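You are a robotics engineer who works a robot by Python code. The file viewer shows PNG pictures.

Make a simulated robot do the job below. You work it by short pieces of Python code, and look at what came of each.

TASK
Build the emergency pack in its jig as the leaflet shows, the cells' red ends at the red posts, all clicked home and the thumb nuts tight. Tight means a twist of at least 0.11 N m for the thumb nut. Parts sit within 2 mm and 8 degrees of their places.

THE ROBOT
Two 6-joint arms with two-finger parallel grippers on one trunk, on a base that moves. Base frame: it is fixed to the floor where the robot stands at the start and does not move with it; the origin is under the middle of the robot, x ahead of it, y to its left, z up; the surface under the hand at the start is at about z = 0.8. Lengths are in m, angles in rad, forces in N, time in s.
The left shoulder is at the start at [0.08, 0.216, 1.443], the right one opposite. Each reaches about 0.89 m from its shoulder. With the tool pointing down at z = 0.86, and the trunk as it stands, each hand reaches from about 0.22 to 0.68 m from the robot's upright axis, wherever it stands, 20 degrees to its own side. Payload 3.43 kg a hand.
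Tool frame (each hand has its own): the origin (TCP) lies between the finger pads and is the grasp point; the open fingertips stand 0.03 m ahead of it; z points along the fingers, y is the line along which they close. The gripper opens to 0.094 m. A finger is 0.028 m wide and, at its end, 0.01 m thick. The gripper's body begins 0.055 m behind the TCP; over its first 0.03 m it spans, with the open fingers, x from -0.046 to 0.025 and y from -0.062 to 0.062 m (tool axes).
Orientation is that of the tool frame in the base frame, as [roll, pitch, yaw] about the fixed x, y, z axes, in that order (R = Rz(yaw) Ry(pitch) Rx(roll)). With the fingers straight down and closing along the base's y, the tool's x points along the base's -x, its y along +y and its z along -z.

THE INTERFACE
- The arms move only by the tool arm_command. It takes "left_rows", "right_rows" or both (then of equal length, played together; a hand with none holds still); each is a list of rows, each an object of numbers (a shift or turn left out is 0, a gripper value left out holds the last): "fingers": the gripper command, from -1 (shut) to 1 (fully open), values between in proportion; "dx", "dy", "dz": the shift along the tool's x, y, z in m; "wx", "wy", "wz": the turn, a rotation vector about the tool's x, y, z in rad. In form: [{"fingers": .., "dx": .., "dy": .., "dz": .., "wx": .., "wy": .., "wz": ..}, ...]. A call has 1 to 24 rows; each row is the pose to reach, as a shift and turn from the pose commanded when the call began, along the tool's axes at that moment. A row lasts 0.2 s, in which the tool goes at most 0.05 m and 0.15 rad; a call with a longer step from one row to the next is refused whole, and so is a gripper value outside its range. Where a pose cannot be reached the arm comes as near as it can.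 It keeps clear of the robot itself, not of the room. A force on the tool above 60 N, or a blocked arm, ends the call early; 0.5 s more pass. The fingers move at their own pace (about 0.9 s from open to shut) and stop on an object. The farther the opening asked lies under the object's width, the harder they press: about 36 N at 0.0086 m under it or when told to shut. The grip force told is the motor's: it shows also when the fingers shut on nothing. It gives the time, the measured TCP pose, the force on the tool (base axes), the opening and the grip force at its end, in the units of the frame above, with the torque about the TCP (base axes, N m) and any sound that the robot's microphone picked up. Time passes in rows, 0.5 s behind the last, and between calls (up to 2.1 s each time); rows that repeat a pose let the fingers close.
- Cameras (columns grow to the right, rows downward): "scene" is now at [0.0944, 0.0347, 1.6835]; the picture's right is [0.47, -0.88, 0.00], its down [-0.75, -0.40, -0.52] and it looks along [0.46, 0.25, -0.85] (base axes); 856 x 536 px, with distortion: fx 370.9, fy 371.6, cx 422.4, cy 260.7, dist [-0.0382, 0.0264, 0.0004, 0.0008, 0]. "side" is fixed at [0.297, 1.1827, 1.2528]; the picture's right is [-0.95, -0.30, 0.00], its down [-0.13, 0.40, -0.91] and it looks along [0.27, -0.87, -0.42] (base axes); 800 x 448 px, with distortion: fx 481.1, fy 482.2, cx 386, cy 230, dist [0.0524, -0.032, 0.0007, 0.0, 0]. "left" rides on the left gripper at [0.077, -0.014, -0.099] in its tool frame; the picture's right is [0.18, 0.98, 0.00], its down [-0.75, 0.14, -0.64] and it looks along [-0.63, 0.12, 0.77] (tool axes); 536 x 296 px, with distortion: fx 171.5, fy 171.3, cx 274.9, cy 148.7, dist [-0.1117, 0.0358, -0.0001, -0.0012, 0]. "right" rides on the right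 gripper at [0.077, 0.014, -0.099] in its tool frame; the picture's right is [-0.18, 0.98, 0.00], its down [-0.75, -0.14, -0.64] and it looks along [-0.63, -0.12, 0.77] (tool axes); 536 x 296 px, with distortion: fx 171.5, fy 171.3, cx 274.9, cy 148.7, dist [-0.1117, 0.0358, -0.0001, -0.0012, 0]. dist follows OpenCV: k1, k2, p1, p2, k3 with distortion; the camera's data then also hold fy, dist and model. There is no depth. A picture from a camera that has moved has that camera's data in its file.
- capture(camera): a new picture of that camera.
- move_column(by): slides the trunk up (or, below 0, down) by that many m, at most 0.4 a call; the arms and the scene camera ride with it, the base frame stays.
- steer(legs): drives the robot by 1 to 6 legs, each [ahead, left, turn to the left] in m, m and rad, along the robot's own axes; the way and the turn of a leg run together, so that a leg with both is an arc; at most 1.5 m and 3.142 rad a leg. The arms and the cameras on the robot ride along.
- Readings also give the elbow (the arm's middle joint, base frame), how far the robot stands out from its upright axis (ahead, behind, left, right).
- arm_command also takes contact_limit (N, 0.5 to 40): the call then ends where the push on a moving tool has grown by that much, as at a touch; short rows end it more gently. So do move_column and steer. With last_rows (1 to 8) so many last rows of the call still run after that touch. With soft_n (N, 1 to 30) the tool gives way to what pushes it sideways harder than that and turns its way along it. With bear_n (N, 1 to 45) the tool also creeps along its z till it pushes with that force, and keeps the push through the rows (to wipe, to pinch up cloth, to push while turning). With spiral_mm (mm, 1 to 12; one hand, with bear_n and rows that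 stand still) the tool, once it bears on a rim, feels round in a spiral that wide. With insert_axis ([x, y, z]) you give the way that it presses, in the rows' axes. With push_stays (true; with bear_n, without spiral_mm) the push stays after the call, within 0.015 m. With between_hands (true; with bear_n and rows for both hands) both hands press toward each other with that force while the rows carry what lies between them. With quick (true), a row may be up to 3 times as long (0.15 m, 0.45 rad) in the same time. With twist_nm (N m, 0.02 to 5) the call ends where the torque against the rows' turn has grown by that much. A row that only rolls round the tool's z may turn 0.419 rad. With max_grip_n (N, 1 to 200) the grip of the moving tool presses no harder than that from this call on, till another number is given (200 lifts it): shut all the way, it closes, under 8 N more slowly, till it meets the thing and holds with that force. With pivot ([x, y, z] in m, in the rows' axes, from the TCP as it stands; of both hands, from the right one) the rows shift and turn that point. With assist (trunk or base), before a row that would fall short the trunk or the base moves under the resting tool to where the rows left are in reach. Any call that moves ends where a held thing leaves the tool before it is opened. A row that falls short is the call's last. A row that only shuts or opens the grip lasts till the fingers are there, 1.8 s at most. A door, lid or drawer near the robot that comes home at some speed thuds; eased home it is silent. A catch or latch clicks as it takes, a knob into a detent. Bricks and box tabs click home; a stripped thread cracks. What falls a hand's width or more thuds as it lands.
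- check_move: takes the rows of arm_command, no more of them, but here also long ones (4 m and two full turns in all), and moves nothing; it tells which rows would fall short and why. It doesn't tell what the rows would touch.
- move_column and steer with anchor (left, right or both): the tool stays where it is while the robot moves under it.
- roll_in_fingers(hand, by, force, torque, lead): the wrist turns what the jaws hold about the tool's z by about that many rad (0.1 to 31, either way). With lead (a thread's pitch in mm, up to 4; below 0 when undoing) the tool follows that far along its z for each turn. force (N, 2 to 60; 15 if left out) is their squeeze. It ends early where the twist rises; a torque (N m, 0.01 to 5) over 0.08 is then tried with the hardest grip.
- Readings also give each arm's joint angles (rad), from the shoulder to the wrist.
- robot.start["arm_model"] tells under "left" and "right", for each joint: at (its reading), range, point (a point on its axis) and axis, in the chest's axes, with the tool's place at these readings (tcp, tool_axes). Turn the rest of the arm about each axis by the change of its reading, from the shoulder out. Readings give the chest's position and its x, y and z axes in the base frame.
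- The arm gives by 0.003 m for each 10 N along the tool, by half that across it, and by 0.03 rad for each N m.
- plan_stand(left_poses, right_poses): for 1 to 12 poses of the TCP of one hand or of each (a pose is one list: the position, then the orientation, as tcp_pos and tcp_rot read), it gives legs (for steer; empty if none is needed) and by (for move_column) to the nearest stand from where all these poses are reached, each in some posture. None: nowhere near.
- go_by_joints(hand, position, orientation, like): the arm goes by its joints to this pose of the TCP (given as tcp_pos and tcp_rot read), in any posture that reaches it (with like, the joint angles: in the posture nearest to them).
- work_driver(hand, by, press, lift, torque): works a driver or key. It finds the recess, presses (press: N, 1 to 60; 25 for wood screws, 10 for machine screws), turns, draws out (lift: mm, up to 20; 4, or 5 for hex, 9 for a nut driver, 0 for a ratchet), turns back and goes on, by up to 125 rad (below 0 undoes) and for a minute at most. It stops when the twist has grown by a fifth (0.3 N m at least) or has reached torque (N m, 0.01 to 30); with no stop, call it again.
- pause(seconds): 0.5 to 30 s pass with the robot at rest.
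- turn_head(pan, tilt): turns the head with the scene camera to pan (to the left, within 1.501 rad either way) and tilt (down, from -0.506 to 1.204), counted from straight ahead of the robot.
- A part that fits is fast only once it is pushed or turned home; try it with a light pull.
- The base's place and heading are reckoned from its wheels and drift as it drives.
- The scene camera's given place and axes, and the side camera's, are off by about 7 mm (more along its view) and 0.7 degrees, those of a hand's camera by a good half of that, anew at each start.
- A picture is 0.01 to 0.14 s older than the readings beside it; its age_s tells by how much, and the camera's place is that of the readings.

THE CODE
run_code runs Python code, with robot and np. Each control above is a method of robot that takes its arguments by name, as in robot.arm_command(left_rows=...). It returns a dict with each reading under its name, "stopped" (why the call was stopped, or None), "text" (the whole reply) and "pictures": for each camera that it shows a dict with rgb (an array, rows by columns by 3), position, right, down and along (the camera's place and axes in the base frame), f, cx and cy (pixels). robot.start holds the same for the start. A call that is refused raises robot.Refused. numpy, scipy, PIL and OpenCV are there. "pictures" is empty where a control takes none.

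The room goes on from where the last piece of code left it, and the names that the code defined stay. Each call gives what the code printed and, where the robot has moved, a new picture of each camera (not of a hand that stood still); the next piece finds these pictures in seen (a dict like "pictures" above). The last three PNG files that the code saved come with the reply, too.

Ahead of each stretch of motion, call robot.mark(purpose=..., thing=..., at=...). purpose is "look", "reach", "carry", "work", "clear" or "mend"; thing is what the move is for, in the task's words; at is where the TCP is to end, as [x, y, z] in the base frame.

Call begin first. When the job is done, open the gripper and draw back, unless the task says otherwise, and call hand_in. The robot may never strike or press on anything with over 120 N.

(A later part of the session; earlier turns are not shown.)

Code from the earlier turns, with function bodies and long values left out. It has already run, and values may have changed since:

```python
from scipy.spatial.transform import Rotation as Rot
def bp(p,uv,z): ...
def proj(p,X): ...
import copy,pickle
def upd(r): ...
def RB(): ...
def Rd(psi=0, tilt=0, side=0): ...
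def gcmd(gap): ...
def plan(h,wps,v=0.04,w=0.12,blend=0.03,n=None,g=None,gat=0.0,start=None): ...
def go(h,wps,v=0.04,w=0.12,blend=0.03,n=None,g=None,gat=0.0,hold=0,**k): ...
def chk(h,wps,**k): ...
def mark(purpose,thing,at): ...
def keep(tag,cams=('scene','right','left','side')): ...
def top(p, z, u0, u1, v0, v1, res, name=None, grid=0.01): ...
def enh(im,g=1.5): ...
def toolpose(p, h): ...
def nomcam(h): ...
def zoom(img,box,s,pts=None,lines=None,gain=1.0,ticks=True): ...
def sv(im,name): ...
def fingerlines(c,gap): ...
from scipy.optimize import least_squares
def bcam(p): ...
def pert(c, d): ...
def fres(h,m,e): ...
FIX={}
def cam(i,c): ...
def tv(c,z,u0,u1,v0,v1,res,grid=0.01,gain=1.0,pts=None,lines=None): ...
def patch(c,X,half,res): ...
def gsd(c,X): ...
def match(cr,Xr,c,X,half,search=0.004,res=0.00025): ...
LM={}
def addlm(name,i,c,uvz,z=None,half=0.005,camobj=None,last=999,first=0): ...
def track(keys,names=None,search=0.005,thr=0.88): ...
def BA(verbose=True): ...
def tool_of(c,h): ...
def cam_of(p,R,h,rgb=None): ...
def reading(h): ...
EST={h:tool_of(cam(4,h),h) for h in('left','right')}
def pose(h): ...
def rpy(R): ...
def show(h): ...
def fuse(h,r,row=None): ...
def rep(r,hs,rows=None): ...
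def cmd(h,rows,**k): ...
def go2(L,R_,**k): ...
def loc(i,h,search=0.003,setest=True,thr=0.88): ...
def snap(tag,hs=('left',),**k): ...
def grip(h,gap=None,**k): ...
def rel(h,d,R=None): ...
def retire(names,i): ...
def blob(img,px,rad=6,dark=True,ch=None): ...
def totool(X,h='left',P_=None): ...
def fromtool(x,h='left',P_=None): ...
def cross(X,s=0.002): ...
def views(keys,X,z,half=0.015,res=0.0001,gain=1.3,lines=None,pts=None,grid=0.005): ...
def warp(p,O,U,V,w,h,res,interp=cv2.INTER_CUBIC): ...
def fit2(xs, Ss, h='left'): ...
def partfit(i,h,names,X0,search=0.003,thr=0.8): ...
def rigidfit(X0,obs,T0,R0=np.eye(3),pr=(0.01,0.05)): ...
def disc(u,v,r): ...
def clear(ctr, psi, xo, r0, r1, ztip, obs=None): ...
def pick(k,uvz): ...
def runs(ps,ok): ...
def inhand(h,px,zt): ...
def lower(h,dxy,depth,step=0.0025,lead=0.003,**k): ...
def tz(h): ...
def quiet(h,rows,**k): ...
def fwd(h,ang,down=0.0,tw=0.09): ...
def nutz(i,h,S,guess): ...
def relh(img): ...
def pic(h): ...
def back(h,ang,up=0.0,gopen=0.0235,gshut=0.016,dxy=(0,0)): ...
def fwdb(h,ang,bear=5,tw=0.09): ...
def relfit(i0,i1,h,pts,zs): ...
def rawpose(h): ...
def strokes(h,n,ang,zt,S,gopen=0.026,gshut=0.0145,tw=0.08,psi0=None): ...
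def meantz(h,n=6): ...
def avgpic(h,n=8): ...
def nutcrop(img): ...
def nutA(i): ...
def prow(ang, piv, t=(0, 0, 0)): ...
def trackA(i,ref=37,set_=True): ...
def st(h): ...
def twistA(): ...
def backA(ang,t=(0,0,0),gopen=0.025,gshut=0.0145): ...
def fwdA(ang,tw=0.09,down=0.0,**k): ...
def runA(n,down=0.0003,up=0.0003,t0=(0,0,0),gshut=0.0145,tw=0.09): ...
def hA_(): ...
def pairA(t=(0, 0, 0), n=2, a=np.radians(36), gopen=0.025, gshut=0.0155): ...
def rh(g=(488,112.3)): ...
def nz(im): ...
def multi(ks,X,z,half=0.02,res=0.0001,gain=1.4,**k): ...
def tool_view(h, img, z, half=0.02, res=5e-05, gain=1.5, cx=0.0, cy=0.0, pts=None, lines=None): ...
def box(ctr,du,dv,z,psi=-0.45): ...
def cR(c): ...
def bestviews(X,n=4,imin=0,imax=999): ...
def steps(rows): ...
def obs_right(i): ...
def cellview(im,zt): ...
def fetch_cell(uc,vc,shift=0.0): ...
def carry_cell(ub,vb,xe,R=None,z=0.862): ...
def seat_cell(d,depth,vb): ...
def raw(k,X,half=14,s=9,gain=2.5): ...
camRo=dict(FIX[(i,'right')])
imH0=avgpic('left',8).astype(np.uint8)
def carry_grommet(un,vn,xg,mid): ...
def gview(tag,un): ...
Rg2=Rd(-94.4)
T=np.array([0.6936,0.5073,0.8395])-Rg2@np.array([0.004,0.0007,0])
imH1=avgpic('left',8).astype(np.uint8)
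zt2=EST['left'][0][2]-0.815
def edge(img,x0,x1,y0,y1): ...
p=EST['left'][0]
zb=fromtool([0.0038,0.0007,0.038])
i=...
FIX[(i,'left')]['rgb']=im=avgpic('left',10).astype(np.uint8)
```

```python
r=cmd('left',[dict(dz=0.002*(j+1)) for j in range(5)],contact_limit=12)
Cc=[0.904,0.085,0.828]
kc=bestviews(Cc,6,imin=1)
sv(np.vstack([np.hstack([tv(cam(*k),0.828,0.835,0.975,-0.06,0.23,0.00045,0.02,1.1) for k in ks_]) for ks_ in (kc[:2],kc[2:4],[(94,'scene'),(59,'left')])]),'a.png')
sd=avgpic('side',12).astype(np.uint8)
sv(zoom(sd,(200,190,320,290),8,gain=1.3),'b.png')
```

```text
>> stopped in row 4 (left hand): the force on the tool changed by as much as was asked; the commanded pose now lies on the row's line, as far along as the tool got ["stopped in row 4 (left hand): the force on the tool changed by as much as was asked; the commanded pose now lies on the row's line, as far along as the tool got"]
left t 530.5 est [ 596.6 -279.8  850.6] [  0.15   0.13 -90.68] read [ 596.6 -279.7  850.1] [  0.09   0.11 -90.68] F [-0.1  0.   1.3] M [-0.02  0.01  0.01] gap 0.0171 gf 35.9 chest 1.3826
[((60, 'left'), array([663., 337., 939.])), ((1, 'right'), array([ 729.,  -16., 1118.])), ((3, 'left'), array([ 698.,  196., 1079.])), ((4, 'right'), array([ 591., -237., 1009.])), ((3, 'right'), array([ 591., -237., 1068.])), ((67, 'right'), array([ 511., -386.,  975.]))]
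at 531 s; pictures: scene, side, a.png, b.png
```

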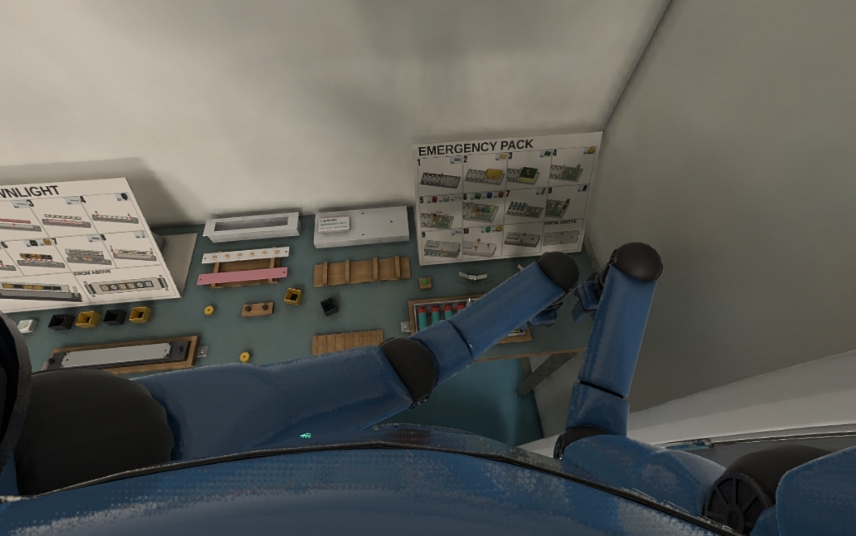

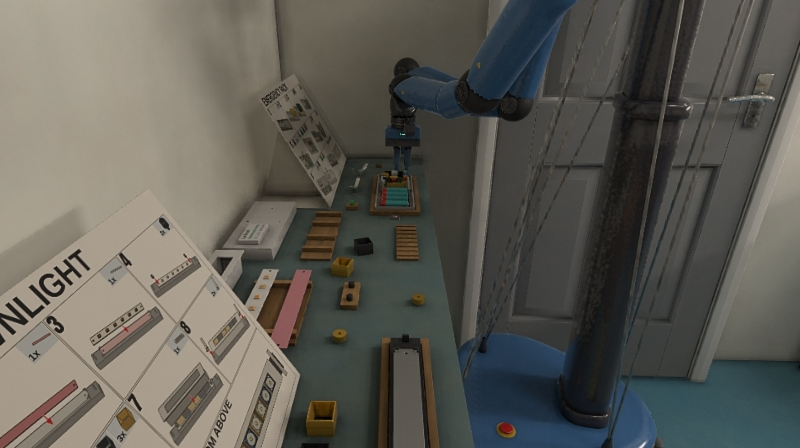

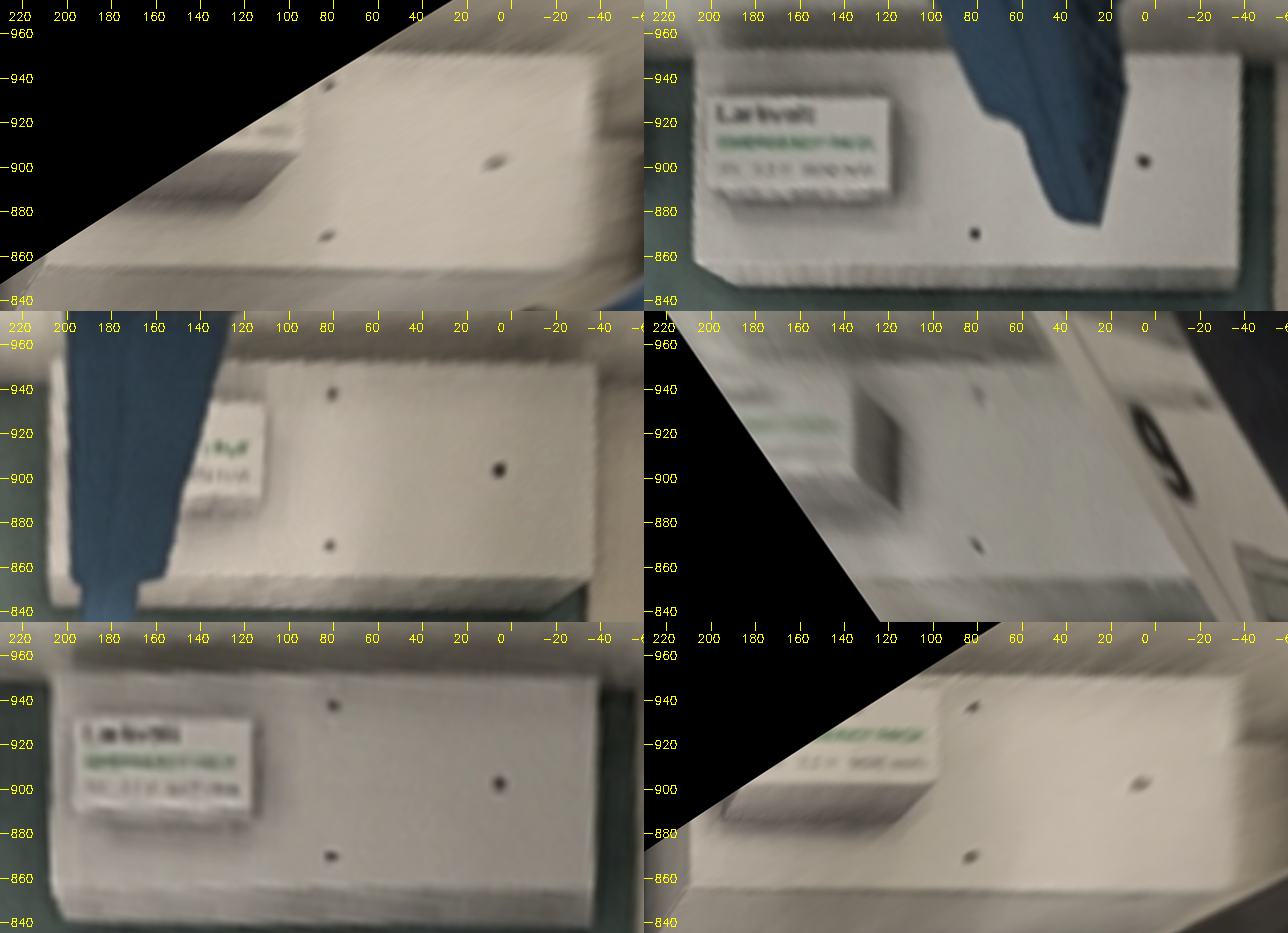

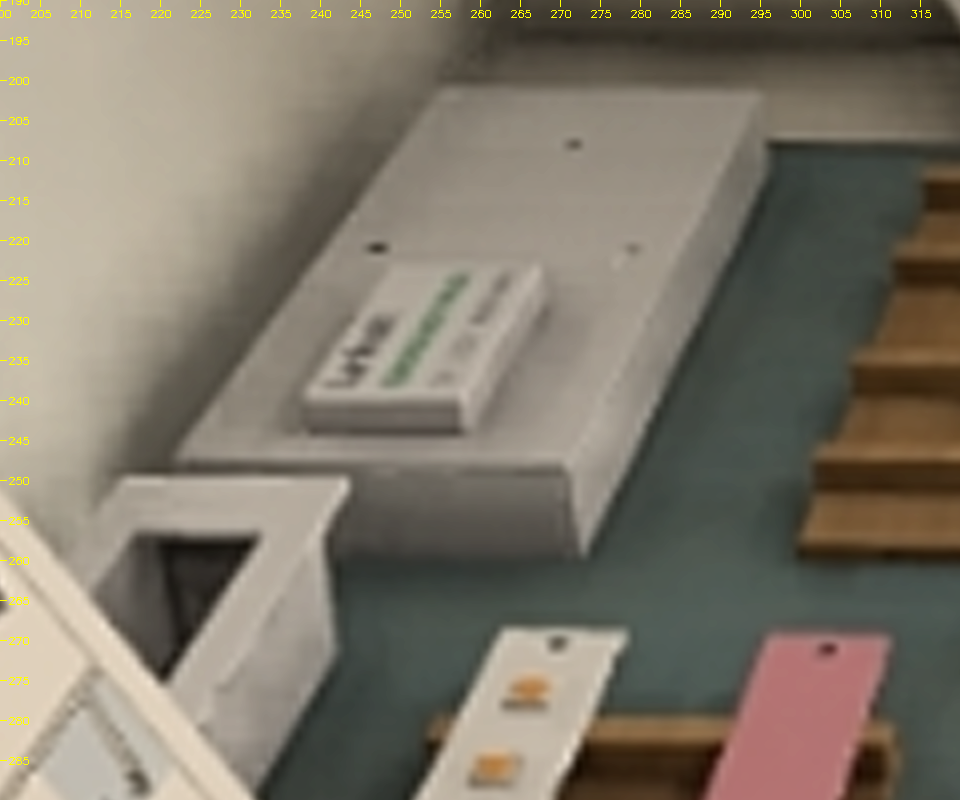

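```python
for n in ['st1','st2','st3','covN','covL','wallNL','wallFL','wallFR','wallNR','lensB','nut3']: print(n,(LM[n]['X']*1000).round(1),(LM[n].get('sd',np.zeros(3))*1000).round(2))
cs=cam(94,'scene');cs=dict(cs);cs['rgb']=avgpic('scene',12).astype(np.uint8)
sv(np.hstack([tv(cs,0.801,0.90,1.02,-0.07,0.27,0.0005,0.02,1.5),tv(cam(1,'right'),0.801,0.90,1.02,-0.07,0.27,0.0005,0.02,1.5)]),'a.png')
ks=[(1,'right'),(59,'left'),(83,'left'),(4,'right')]
sv(np.vstack([np.hstack([tv(cam(*k),0.838,0.870,0.940,0.10,0.21,0.0002,0.01,1.1) for k in ks[:2]]),np.hstack([tv(cam(*k),0.838,0.870,0.940,0.10,0.21,0.0002,0.01,1.1) for k in ks[2:]])]),'b.png')
p,R=EST['left']
def tryposes(h,poses):
    p,R=EST[h]
    for q,Rq in poses:
        d=R.T@(np.array(q)-p);w=Rot.from_matrix(R.T@Rq).as_rotvec()
        row=dict(dx=float(d[0]),dy=float(d[1]),dz=float(d[2]),wx=float(w[0]),wy=float(w[1]),wz=float(w[2]))
        print(np.round(q,3),robot.check_move(**{h+'_rows':[row]})['text'][:300])
tryposes('left',[([0.900,0.153,0.860],Rd(0)),([0.900,0.153,0.885],Rd(0)),([0.88,0.153,0.905],Rd(0)),([0.72,0.14,0.915],Rd(0)),([0.617,-0.086,0.915],Rd(0)),([0.617,-0.086,0.922],Rd(0)),([0.617,-0.086,0.93],Rd(0)),([0.68,0.0,0.922],Rd(0))])
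```

```text
st1 [ 730.6 -149.4  827.9] [0.43 0.26 0.73]
st2 [ 716.1 -214.3  827.6] [0.46 0.29 0.82]
st3 [ 699.3 -351.7  827.4] [0.48 0.38 0.78]
covN [870.5  81.2 827.3] [0.51 0.33 0.78]
covL [903.5   5.  827.3] [0.57 0.38 0.82]
wallNL [569.7 -31.7 818. ] [0.39 0.36 0.75]
wallFL [665.2 -33.1 818.8] [0.41 0.33 0.72]
wallFR [ 662.9 -276.4  818.3] [0.41 0.27 0.73]
wallNR [ 568.8 -276.9  818.1] [0.38 0.28 0.74]
lensB [720.6 -65.6 813.9] [0.43 0.51 1.29]
nut3 [704.1 453.9 814.9] [0.61 0.59 0.92]
[0.9   0.153 0.86 ] every row is in reach
[0.9   0.153 0.885] every row is in reach
[0.88  0.153 0.905] every row is in reach
[0.72  0.14  0.915] every row is in reach
[ 0.617 -0.086  0.915] every row is in reach
[ 0.617 -0.086  0.922] every row is in reach
[ 0.617 -0.086  0.93 ] every row is in reach
[0.68  0.    0.922] every row is in reach
at 531 s; pictures: scene, side, a.png, b.png
```

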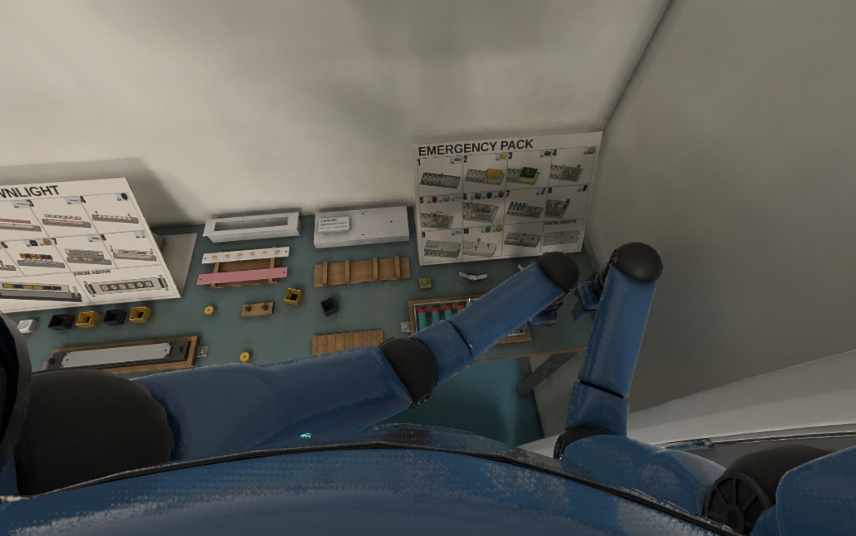

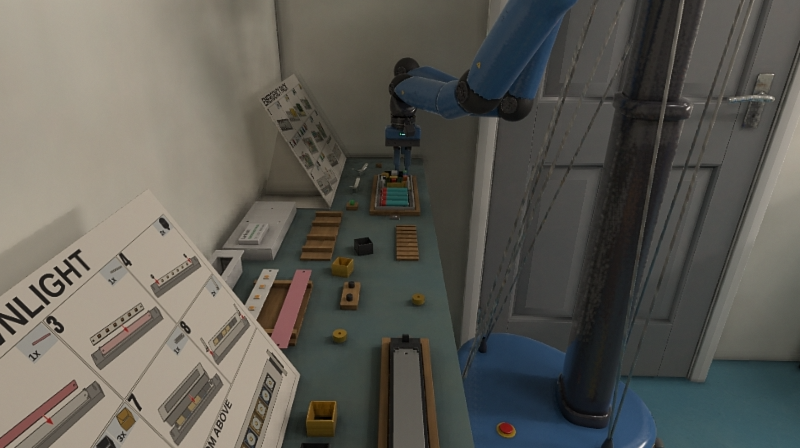

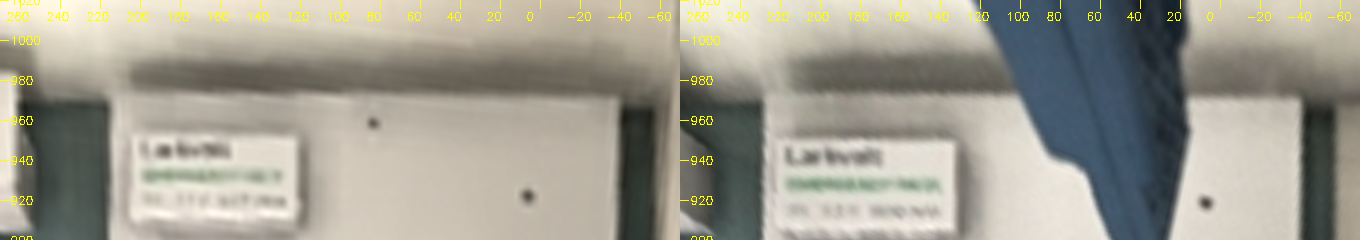

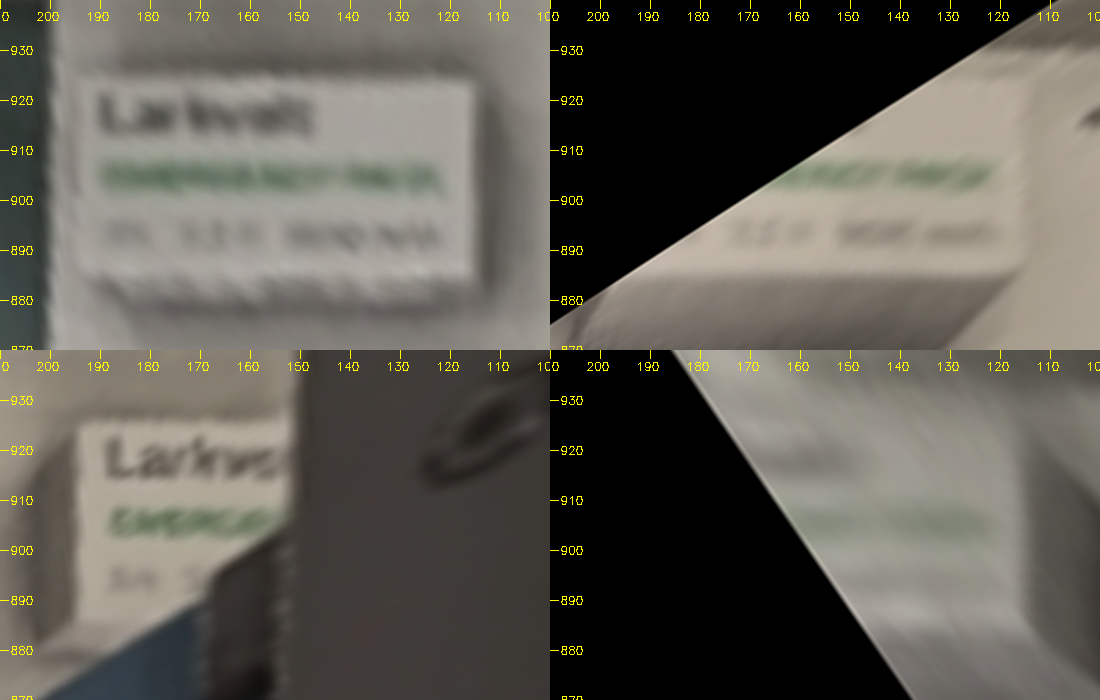

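```python
p,R=EST['left']
mark('clear','grommet',p+[0,0,0.04])
r=grip('left',0.023)
p,R=EST['left']
Rcv=Rd(-0.45);Tc=np.array([0.902,0.1543,0.885])
wps=[(p+[0,0,0.036],None),(np.array([0.620,-0.18,0.905]),Rd(-76)),(np.array([0.76,0.08,0.905]),Rd(-25)),(Tc+[-0.008,-0.004,0.015],Rcv),(Tc,Rcv)]
rows=plan('left',wps,v=0.04,w=0.13,blend=0.018)
for row in rows[6:]: row['fingers']=1.0
print(len(rows),steps(rows))
t=robot.check_move(left_rows=rows)['text'];print(t)
assert 'every row' in t
mark('reach','cover',[Tc[0],Tc[1],0.859])
r=cmd('left',rows)
i=snap('overcover',hs=('left',));obs_right(i)
FIX[(i,'left')]['rgb']=avgpic('left',10).astype(np.uint8)
sv(tv(cam(i,'left'),0.8273,0.835,0.975,-0.06,0.23,0.00025,0.01,1.1),'a.png')
qq=proj(camRo,[0.62,-0.276,0.82])
sv(zoom(FIX[(i,'right')]['rgb'],(qq[0]-30,qq[1]-50,qq[0]+50,qq[1]+35),8,gain=2.0),'b.png')
sv(tv(cam(i,'left'),0.8375,0.870,0.940,0.10,0.21,0.0001,0.005,1.1),'c.png')
```

```text
left t 531.3 est [ 597.  -279.   850.3] [  0.19   0.11 -90.66] read [ 596.8 -278.2  848.9] [  0.21   0.11 -90.62] F [ 0.7  0.3 -0.4] M [-0.04  0.   -0.01] gap 0.0233 gf 0.1 chest 1.3827
18 (np.float64(0.0365), np.float64(0.11))
every row is in reach
left t 535.3 est [900.7 155.1 882.5] [-0.14  0.2  -0.22] read [899.9 155.6 882.3] [-0.15  0.17 -0.25] F [ 0.8  0.1 -0.4] M [ 0.03  0.01 -0.03] gap 0.0939 gf 0.0 chest 1.3827
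log 95 overcover
loc left {'covN': 0.1, 'covL': 0.0, 'led2': 0.5, 'ledh': 0.7} shift [ 0.  -0.1  0.1] -> [900.7 154.9 882.6] [-0.14  0.2  -0.36]
at 535 s; pictures: scene, left, side, a.png, b.png, c.png
```

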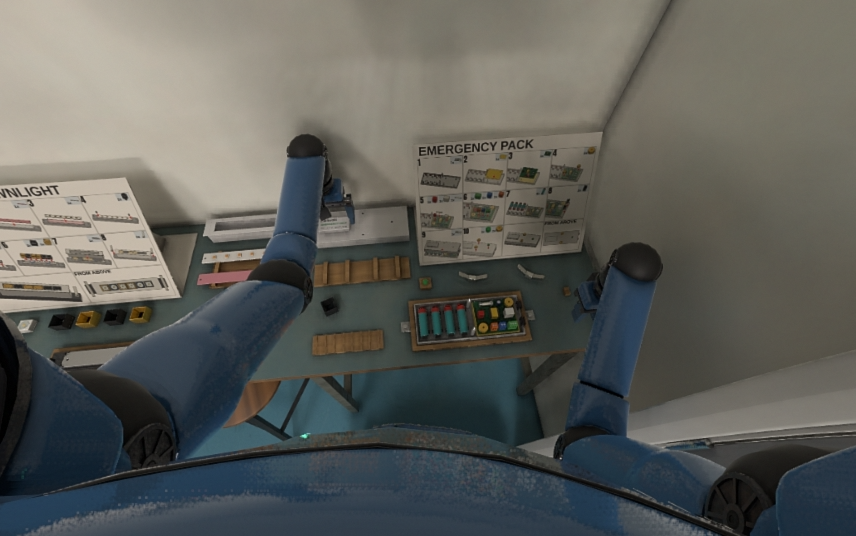

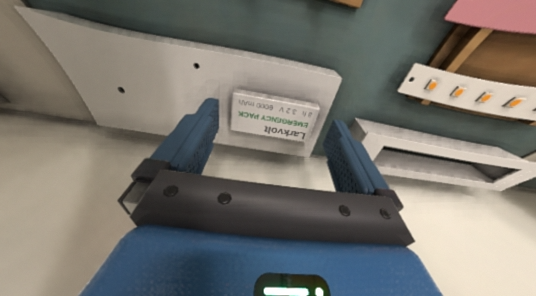

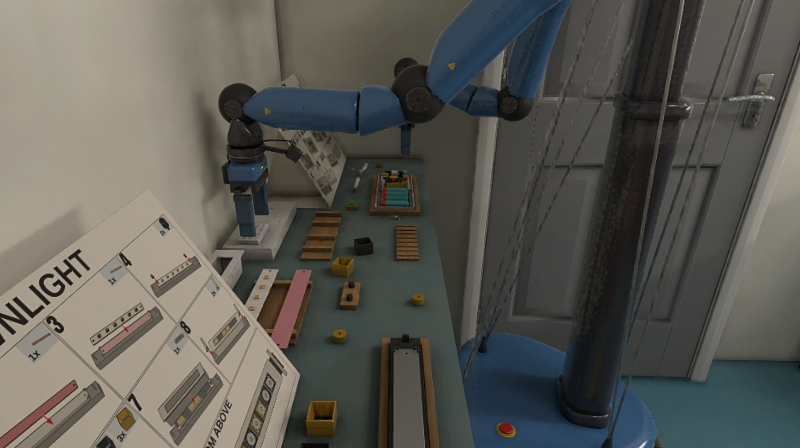

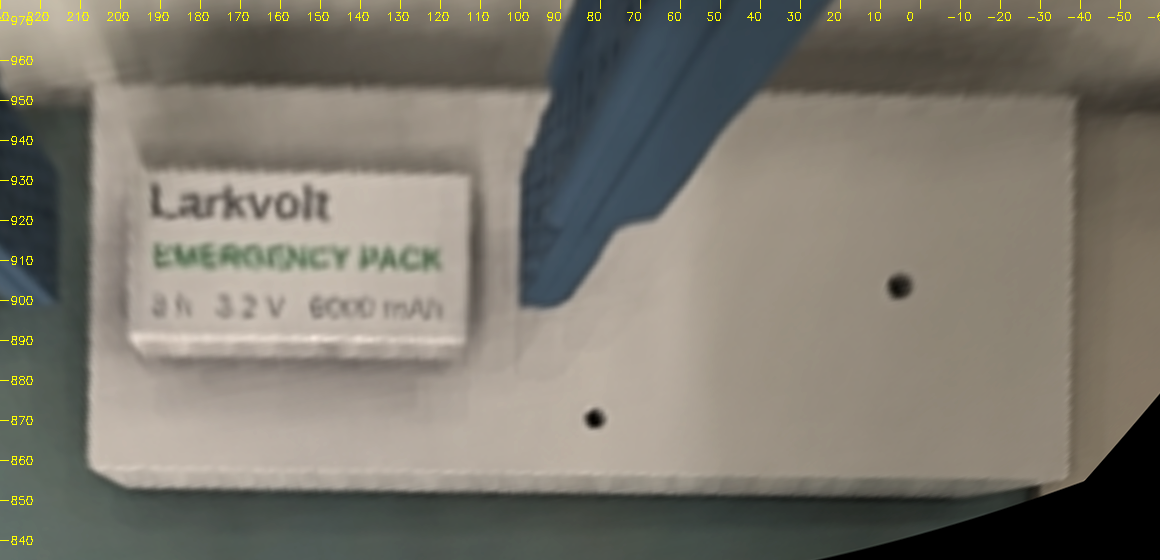

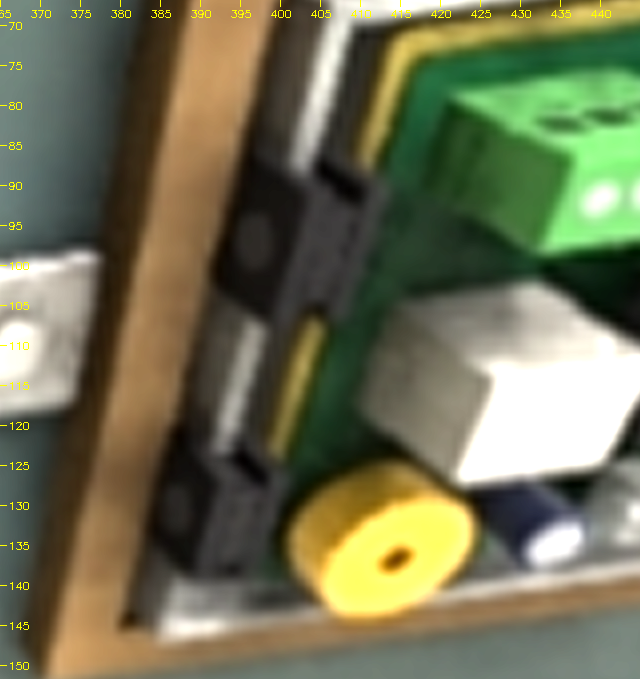

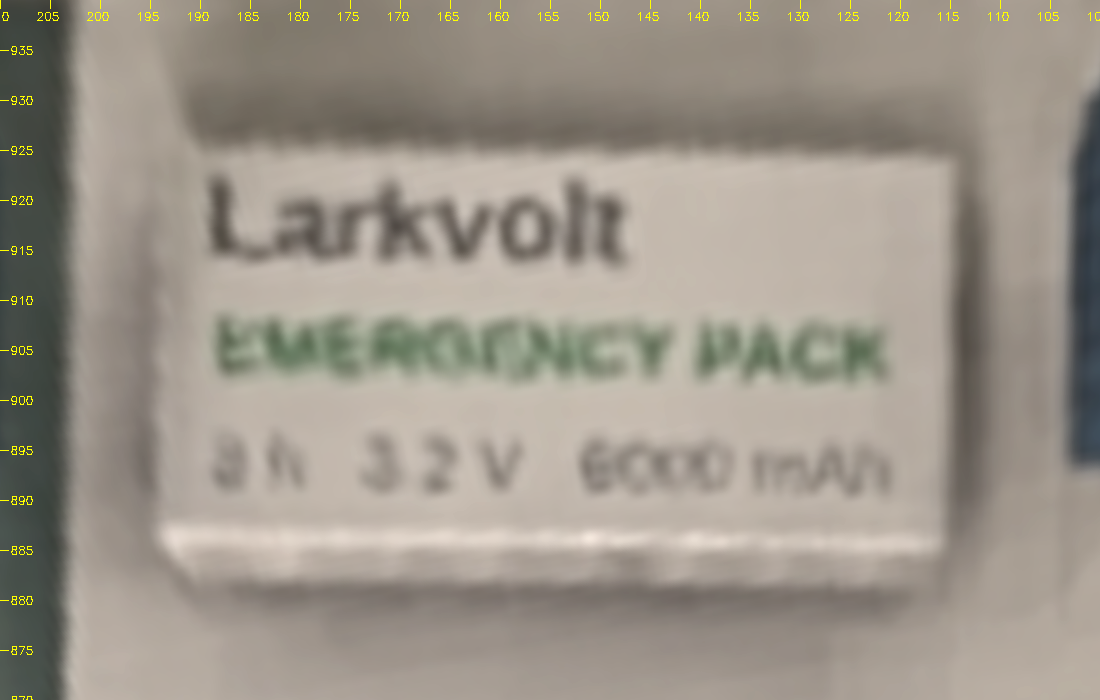

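```python
Rcv=Rd(-0.63);T=np.array([0.9045,0.1540,0.8585])
r=go('left',[(T+[0,0,0.012],Rcv),(T,Rcv)],v=0.011,contact_limit=4)
r=grip('left')
i=snap('covergrip',hs=('left',))
imK0=avgpic('left',12).astype(np.uint8);FIX[(i,'left')]['rgb']=imK0
ztK=EST['left'][0][2]-0.8273;print(ztK)
cT=cam_of(np.zeros(3),np.diag([-1.,1,-1]),'left',imK0)
sv(tv(cT,-ztK,-0.07,0.07,-0.21,0.07,0.00025,0.01,1.1),'a.png')
```

```text
left t 536.8 est [904.4 154.5 858.5] [-0.16  0.21 -0.28] read [904.5 155.4 857.6] [-0.15  0.17 -0.25] F [0.3 0.1 0.2] M [-0.02  0.02 -0.02] gap 0.0939 gf 0.1 chest 1.3827
left t 538.6 est [904.5 154.6 858.6] [ 0.28  0.2  -0.27] read [904.6 155.6 858. ] [ 0.26  0.11 -0.25] F [0.2 0.7 0.6] M [ 0.02 -0.01  0.  ] gap 0.0793 gf 35.6 chest 1.3827
log 96 covergrip
loc left {'covN': 0.3, 'covL': 0.3, 'ledh': 0.1} shift [-0.3 -0.2  0.7] -> [904.2 154.4 859.3] [ 0.31  0.22 -0.29]
0.03197026488262744
at 539 s; pictures: scene, left, side, a.png
```

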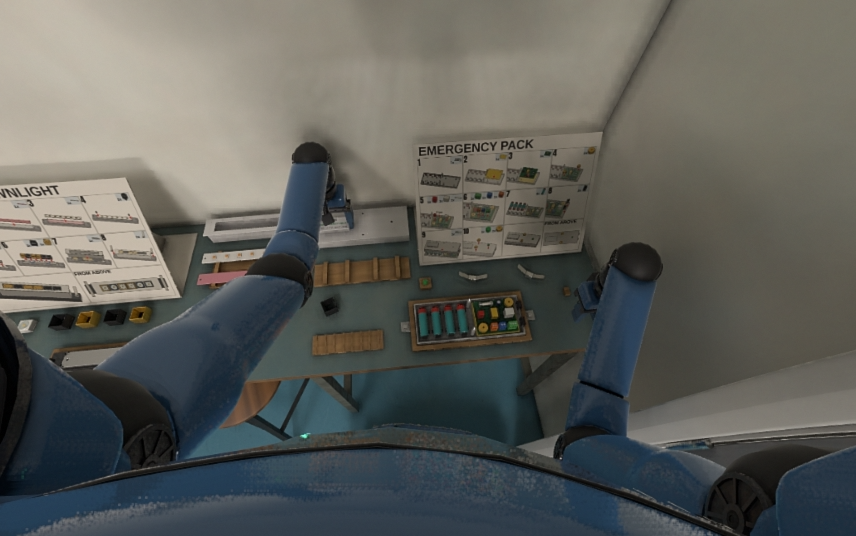

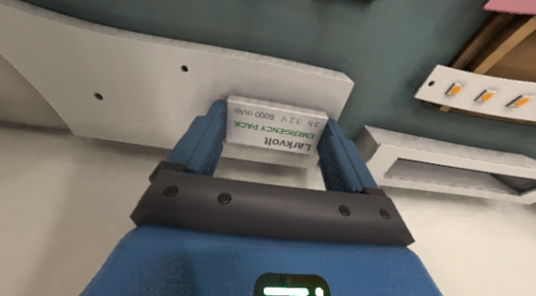

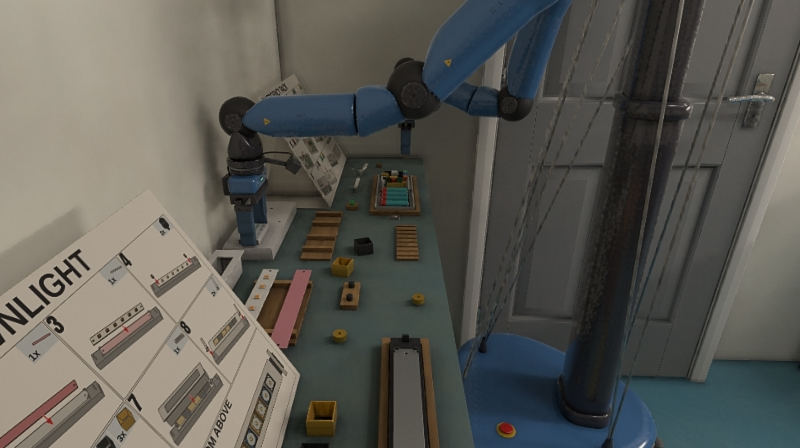

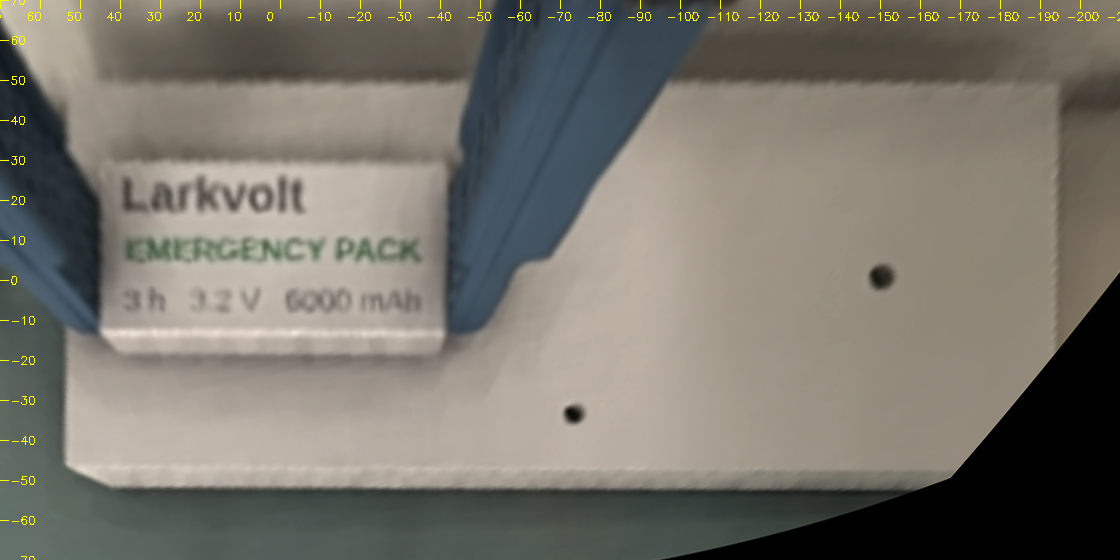

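```python
retire(['covN','covL'],96)
PK0=copy.deepcopy(EST['left'])
p,R=EST['left']
mark('carry','cover',[0.617,-0.0855,0.878])
r=go('left',[(p+[-0.004,0,0.03],None)],v=0.015)
imK1=avgpic('left',12).astype(np.uint8)
def tcam(im): return cam_of(np.zeros(3),np.diag([-1.,1,-1]),'left',im)
# features in a tool-fixed frame drawn like the bench (x fwd, y left, z up)
Dm=np.diag([-1.,1,-1])
def w2t(X): return Dm@totool(X,P_=PK0)
c96=cam(96,'left')
def feat(px,z): return w2t(bp(c96,px,z))
pxN=blob(imK0,(185,68.5),5);pxL=blob(imK0,(98.5,96.5),6);print(pxN,pxL,bp(c96,pxN,0.8273)*1000,bp(c96,pxL,0.8273)*1000)
FT=[feat(pxN,0.8273),feat(pxL,0.8273)]+[w2t(X) for X in [[0.917,0.183,0.8375],[0.917,0.155,0.8375],[0.905,0.128,0.8375],[0.894,0.146,0.8375],[0.894,0.183,0.8375],[0.905,0.180,0.8375]]]
def coverpose(im):
    c0=tcam(imK0);c1=tcam(im);ob=[blob(im,pxN,5),blob(im,pxL,7)];Xs=FT[:2]
    for X in FT[2:]:
        q,s=match(c0,X,c1,X,0.006,0.003)
        if q is not None and s>0.8: ob.append(q);Xs=Xs+[X]
    Xs=np.array(Xs);ob=np.array(ob);piv=np.array([0,0,-0.026])
    T=lambda d,X: Rot.from_rotvec(d[3:]).apply(X-piv)+piv+d[:3]
    s=least_squares(lambda d:np.r_[(proj(c1,T(d,Xs))-ob).ravel()/0.12,d[:3]/[0.001,0.0003,0.001],d[3:]/[0.02,0.02,0.005]],np.zeros(6),x_scale=1e-3)
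    print('cover in hand: n',len(ob),'shift',(s.x[:3]*1000).round(2),'rot',np.degrees(s.x[3:]).round(2),'res',np.abs(proj(c1,T(s.x,Xs))-ob).max().round(2))
    return lambda X: Dm@T(s.x,np.array(X))
f=coverpose(imK1)
sv(tv(tcam(imK1),-ztK,-0.07,0.07,-0.21,0.07,0.00025,0.01,1.1),'a.png')
```

```text
left t 540.0 est [900.  154.1 889.5] [ 0.33  0.18 -0.28] read [899.5 154.3 890.5] [ 0.26  0.11 -0.25] F [ 0.1 -0.4 -1.3] M [ 0.04 -0.02 -0.03] gap 0.0793 gf 35.4 chest 1.3827
[184.2121  68.1975] [98.3402 95.9835] [870.0913  81.5481 827.3   ] [903.5306   5.2148 827.3   ]
cover in hand: n 8 shift [-0.   -0.    0.03] rot [-0.06  0.04 -0.01] res 0.03
at 540 s; pictures: scene, left, side, a.png
```

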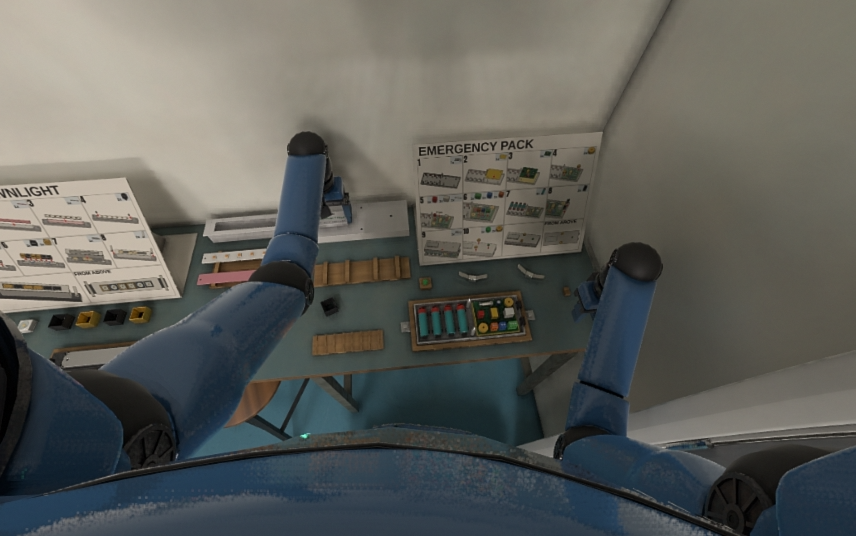

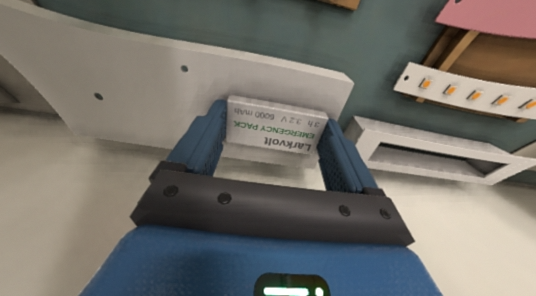

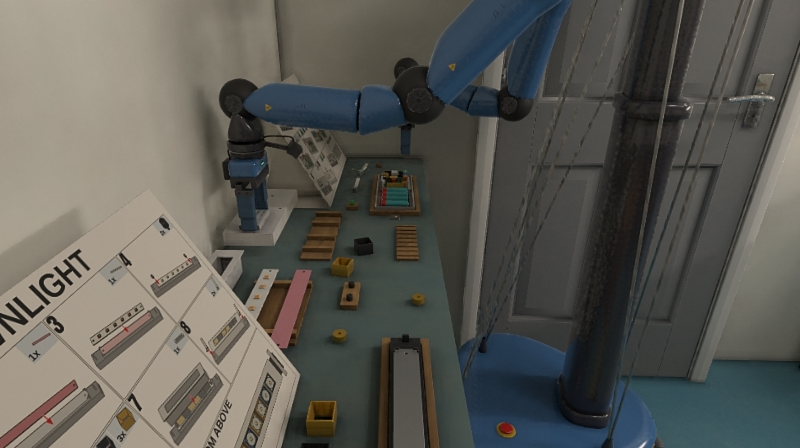

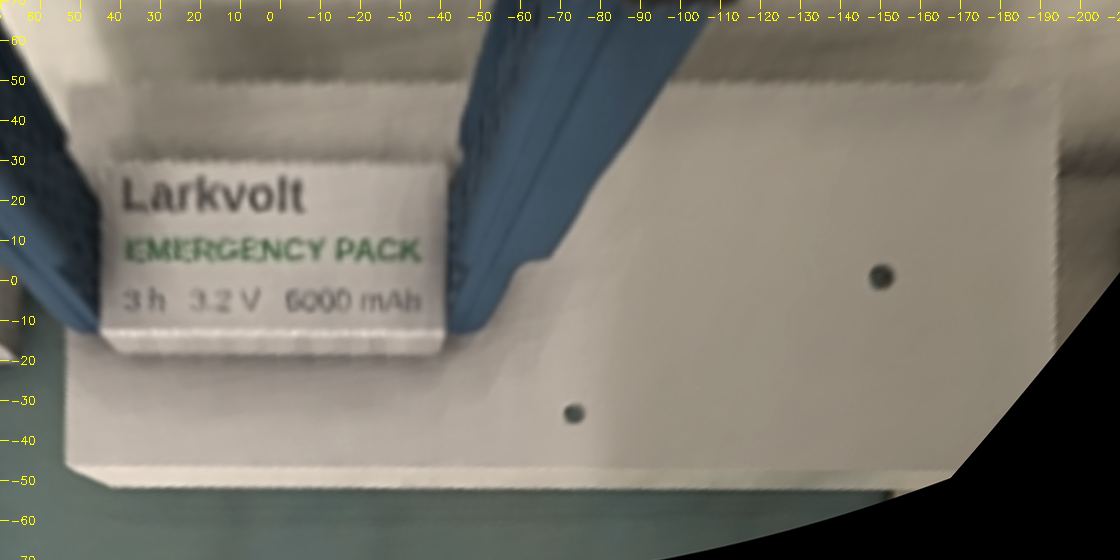

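```python
Rk=Rot.from_euler('z',0.18,degrees=True).as_matrix()@PK0[1]
Tk=np.array([0.6160,-0.0847,0.892])
p,R=EST['left']
wps=[(np.array([0.86,0.150,0.914]),None),(np.array([0.72,0.115,0.920]),Rk),(np.array([Tk[0]+0.003,Tk[1]+0.006,0.922]),Rk),(Tk+[0,0,0.018],Rk),(Tk,Rk)]
rows=plan('left',wps,v=0.028,blend=0.012);print(len(rows),steps(rows))
t=robot.check_move(left_rows=rows)['text'];print(t)
assert 'every row' in t
r=cmd('left',rows+[dict(rows[-1])])
def kview(tag):
    i=snap(tag,hs=('left',));obs_right(i)
    FIX[(i,'left')]['rgb']=im=avgpic('left',12).astype(np.uint8)
    f=coverpose(im)
    W=lambda X: fromtool(f(w2t(np.array(X))))
    for nm,X in dict(holeN=[0.8701,0.0815,0.8273],lens=[0.9035,0.0052,0.8273],NL=[0.858,0.208,0.8013],NR=[0.8553,-0.0373,0.8013],FR=[0.9513,-0.039,0.8013],FL=[0.954,0.2067,0.8013]).items(): print(nm,(W(X)*1000).round(1),end=' ')
    print()
    return i,W
i,W=kview('coverhover')
zb=W([0.9046,0.0846,0.8013])[2]
sv(np.vstack([tv(cam(i,'left'),z,0.545,0.600,-0.27,-0.01,0.0002,0.01,1.4) for z in(0.8185,zb,zb+0.026)]),'a.png')
qq=proj(camRo,[0.62,-0.276,0.82])
sv(zoom(FIX[(i,'right')]['rgb'],(qq[0]-30,qq[1]-65,qq[0]+110,qq[1]+50),7,gain=1.6),'b.png')
```

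```text
18 (np.float64(0.0267), np.float64(0.001))
every row is in reach
left t 544.0 est [614.7 -82.2 893.4] [-0.19 -0.05 -0.27] read [614.9 -81.1 893.8] [-0.26 -0.06 -0.31] F [ 0.6 -0.3 -0.6] M [ 0.04 -0.02 -0.02] gap 0.0793 gf 35.8 chest 1.3827
log 97 coverhover
loc left {'st3': 0.3, 'kb2': 0.4, 'bp3': 0.2, 'bp4': 0.1, 'jigNL': 0.5} shift [ 0.  -1.   0.3] -> [614.7 -83.2 893.7] [-0.22 -0.08 -0.28]
cover in hand: n 4 shift [ 0.2   0.04 -5.45] rot [0.68 1.29 0.02] res 0.5
holeN [ 580.9 -156.3  856.7] lens [ 614.4 -232.6  855.9] NL [568.3 -29.7 831.2] NR [ 565.7 -275.   830.6] FR [ 661.7 -276.7  829. ] FL [664.3 -31.  829.6]
at 544 s; pictures: scene, left, side, a.png, b.png
```

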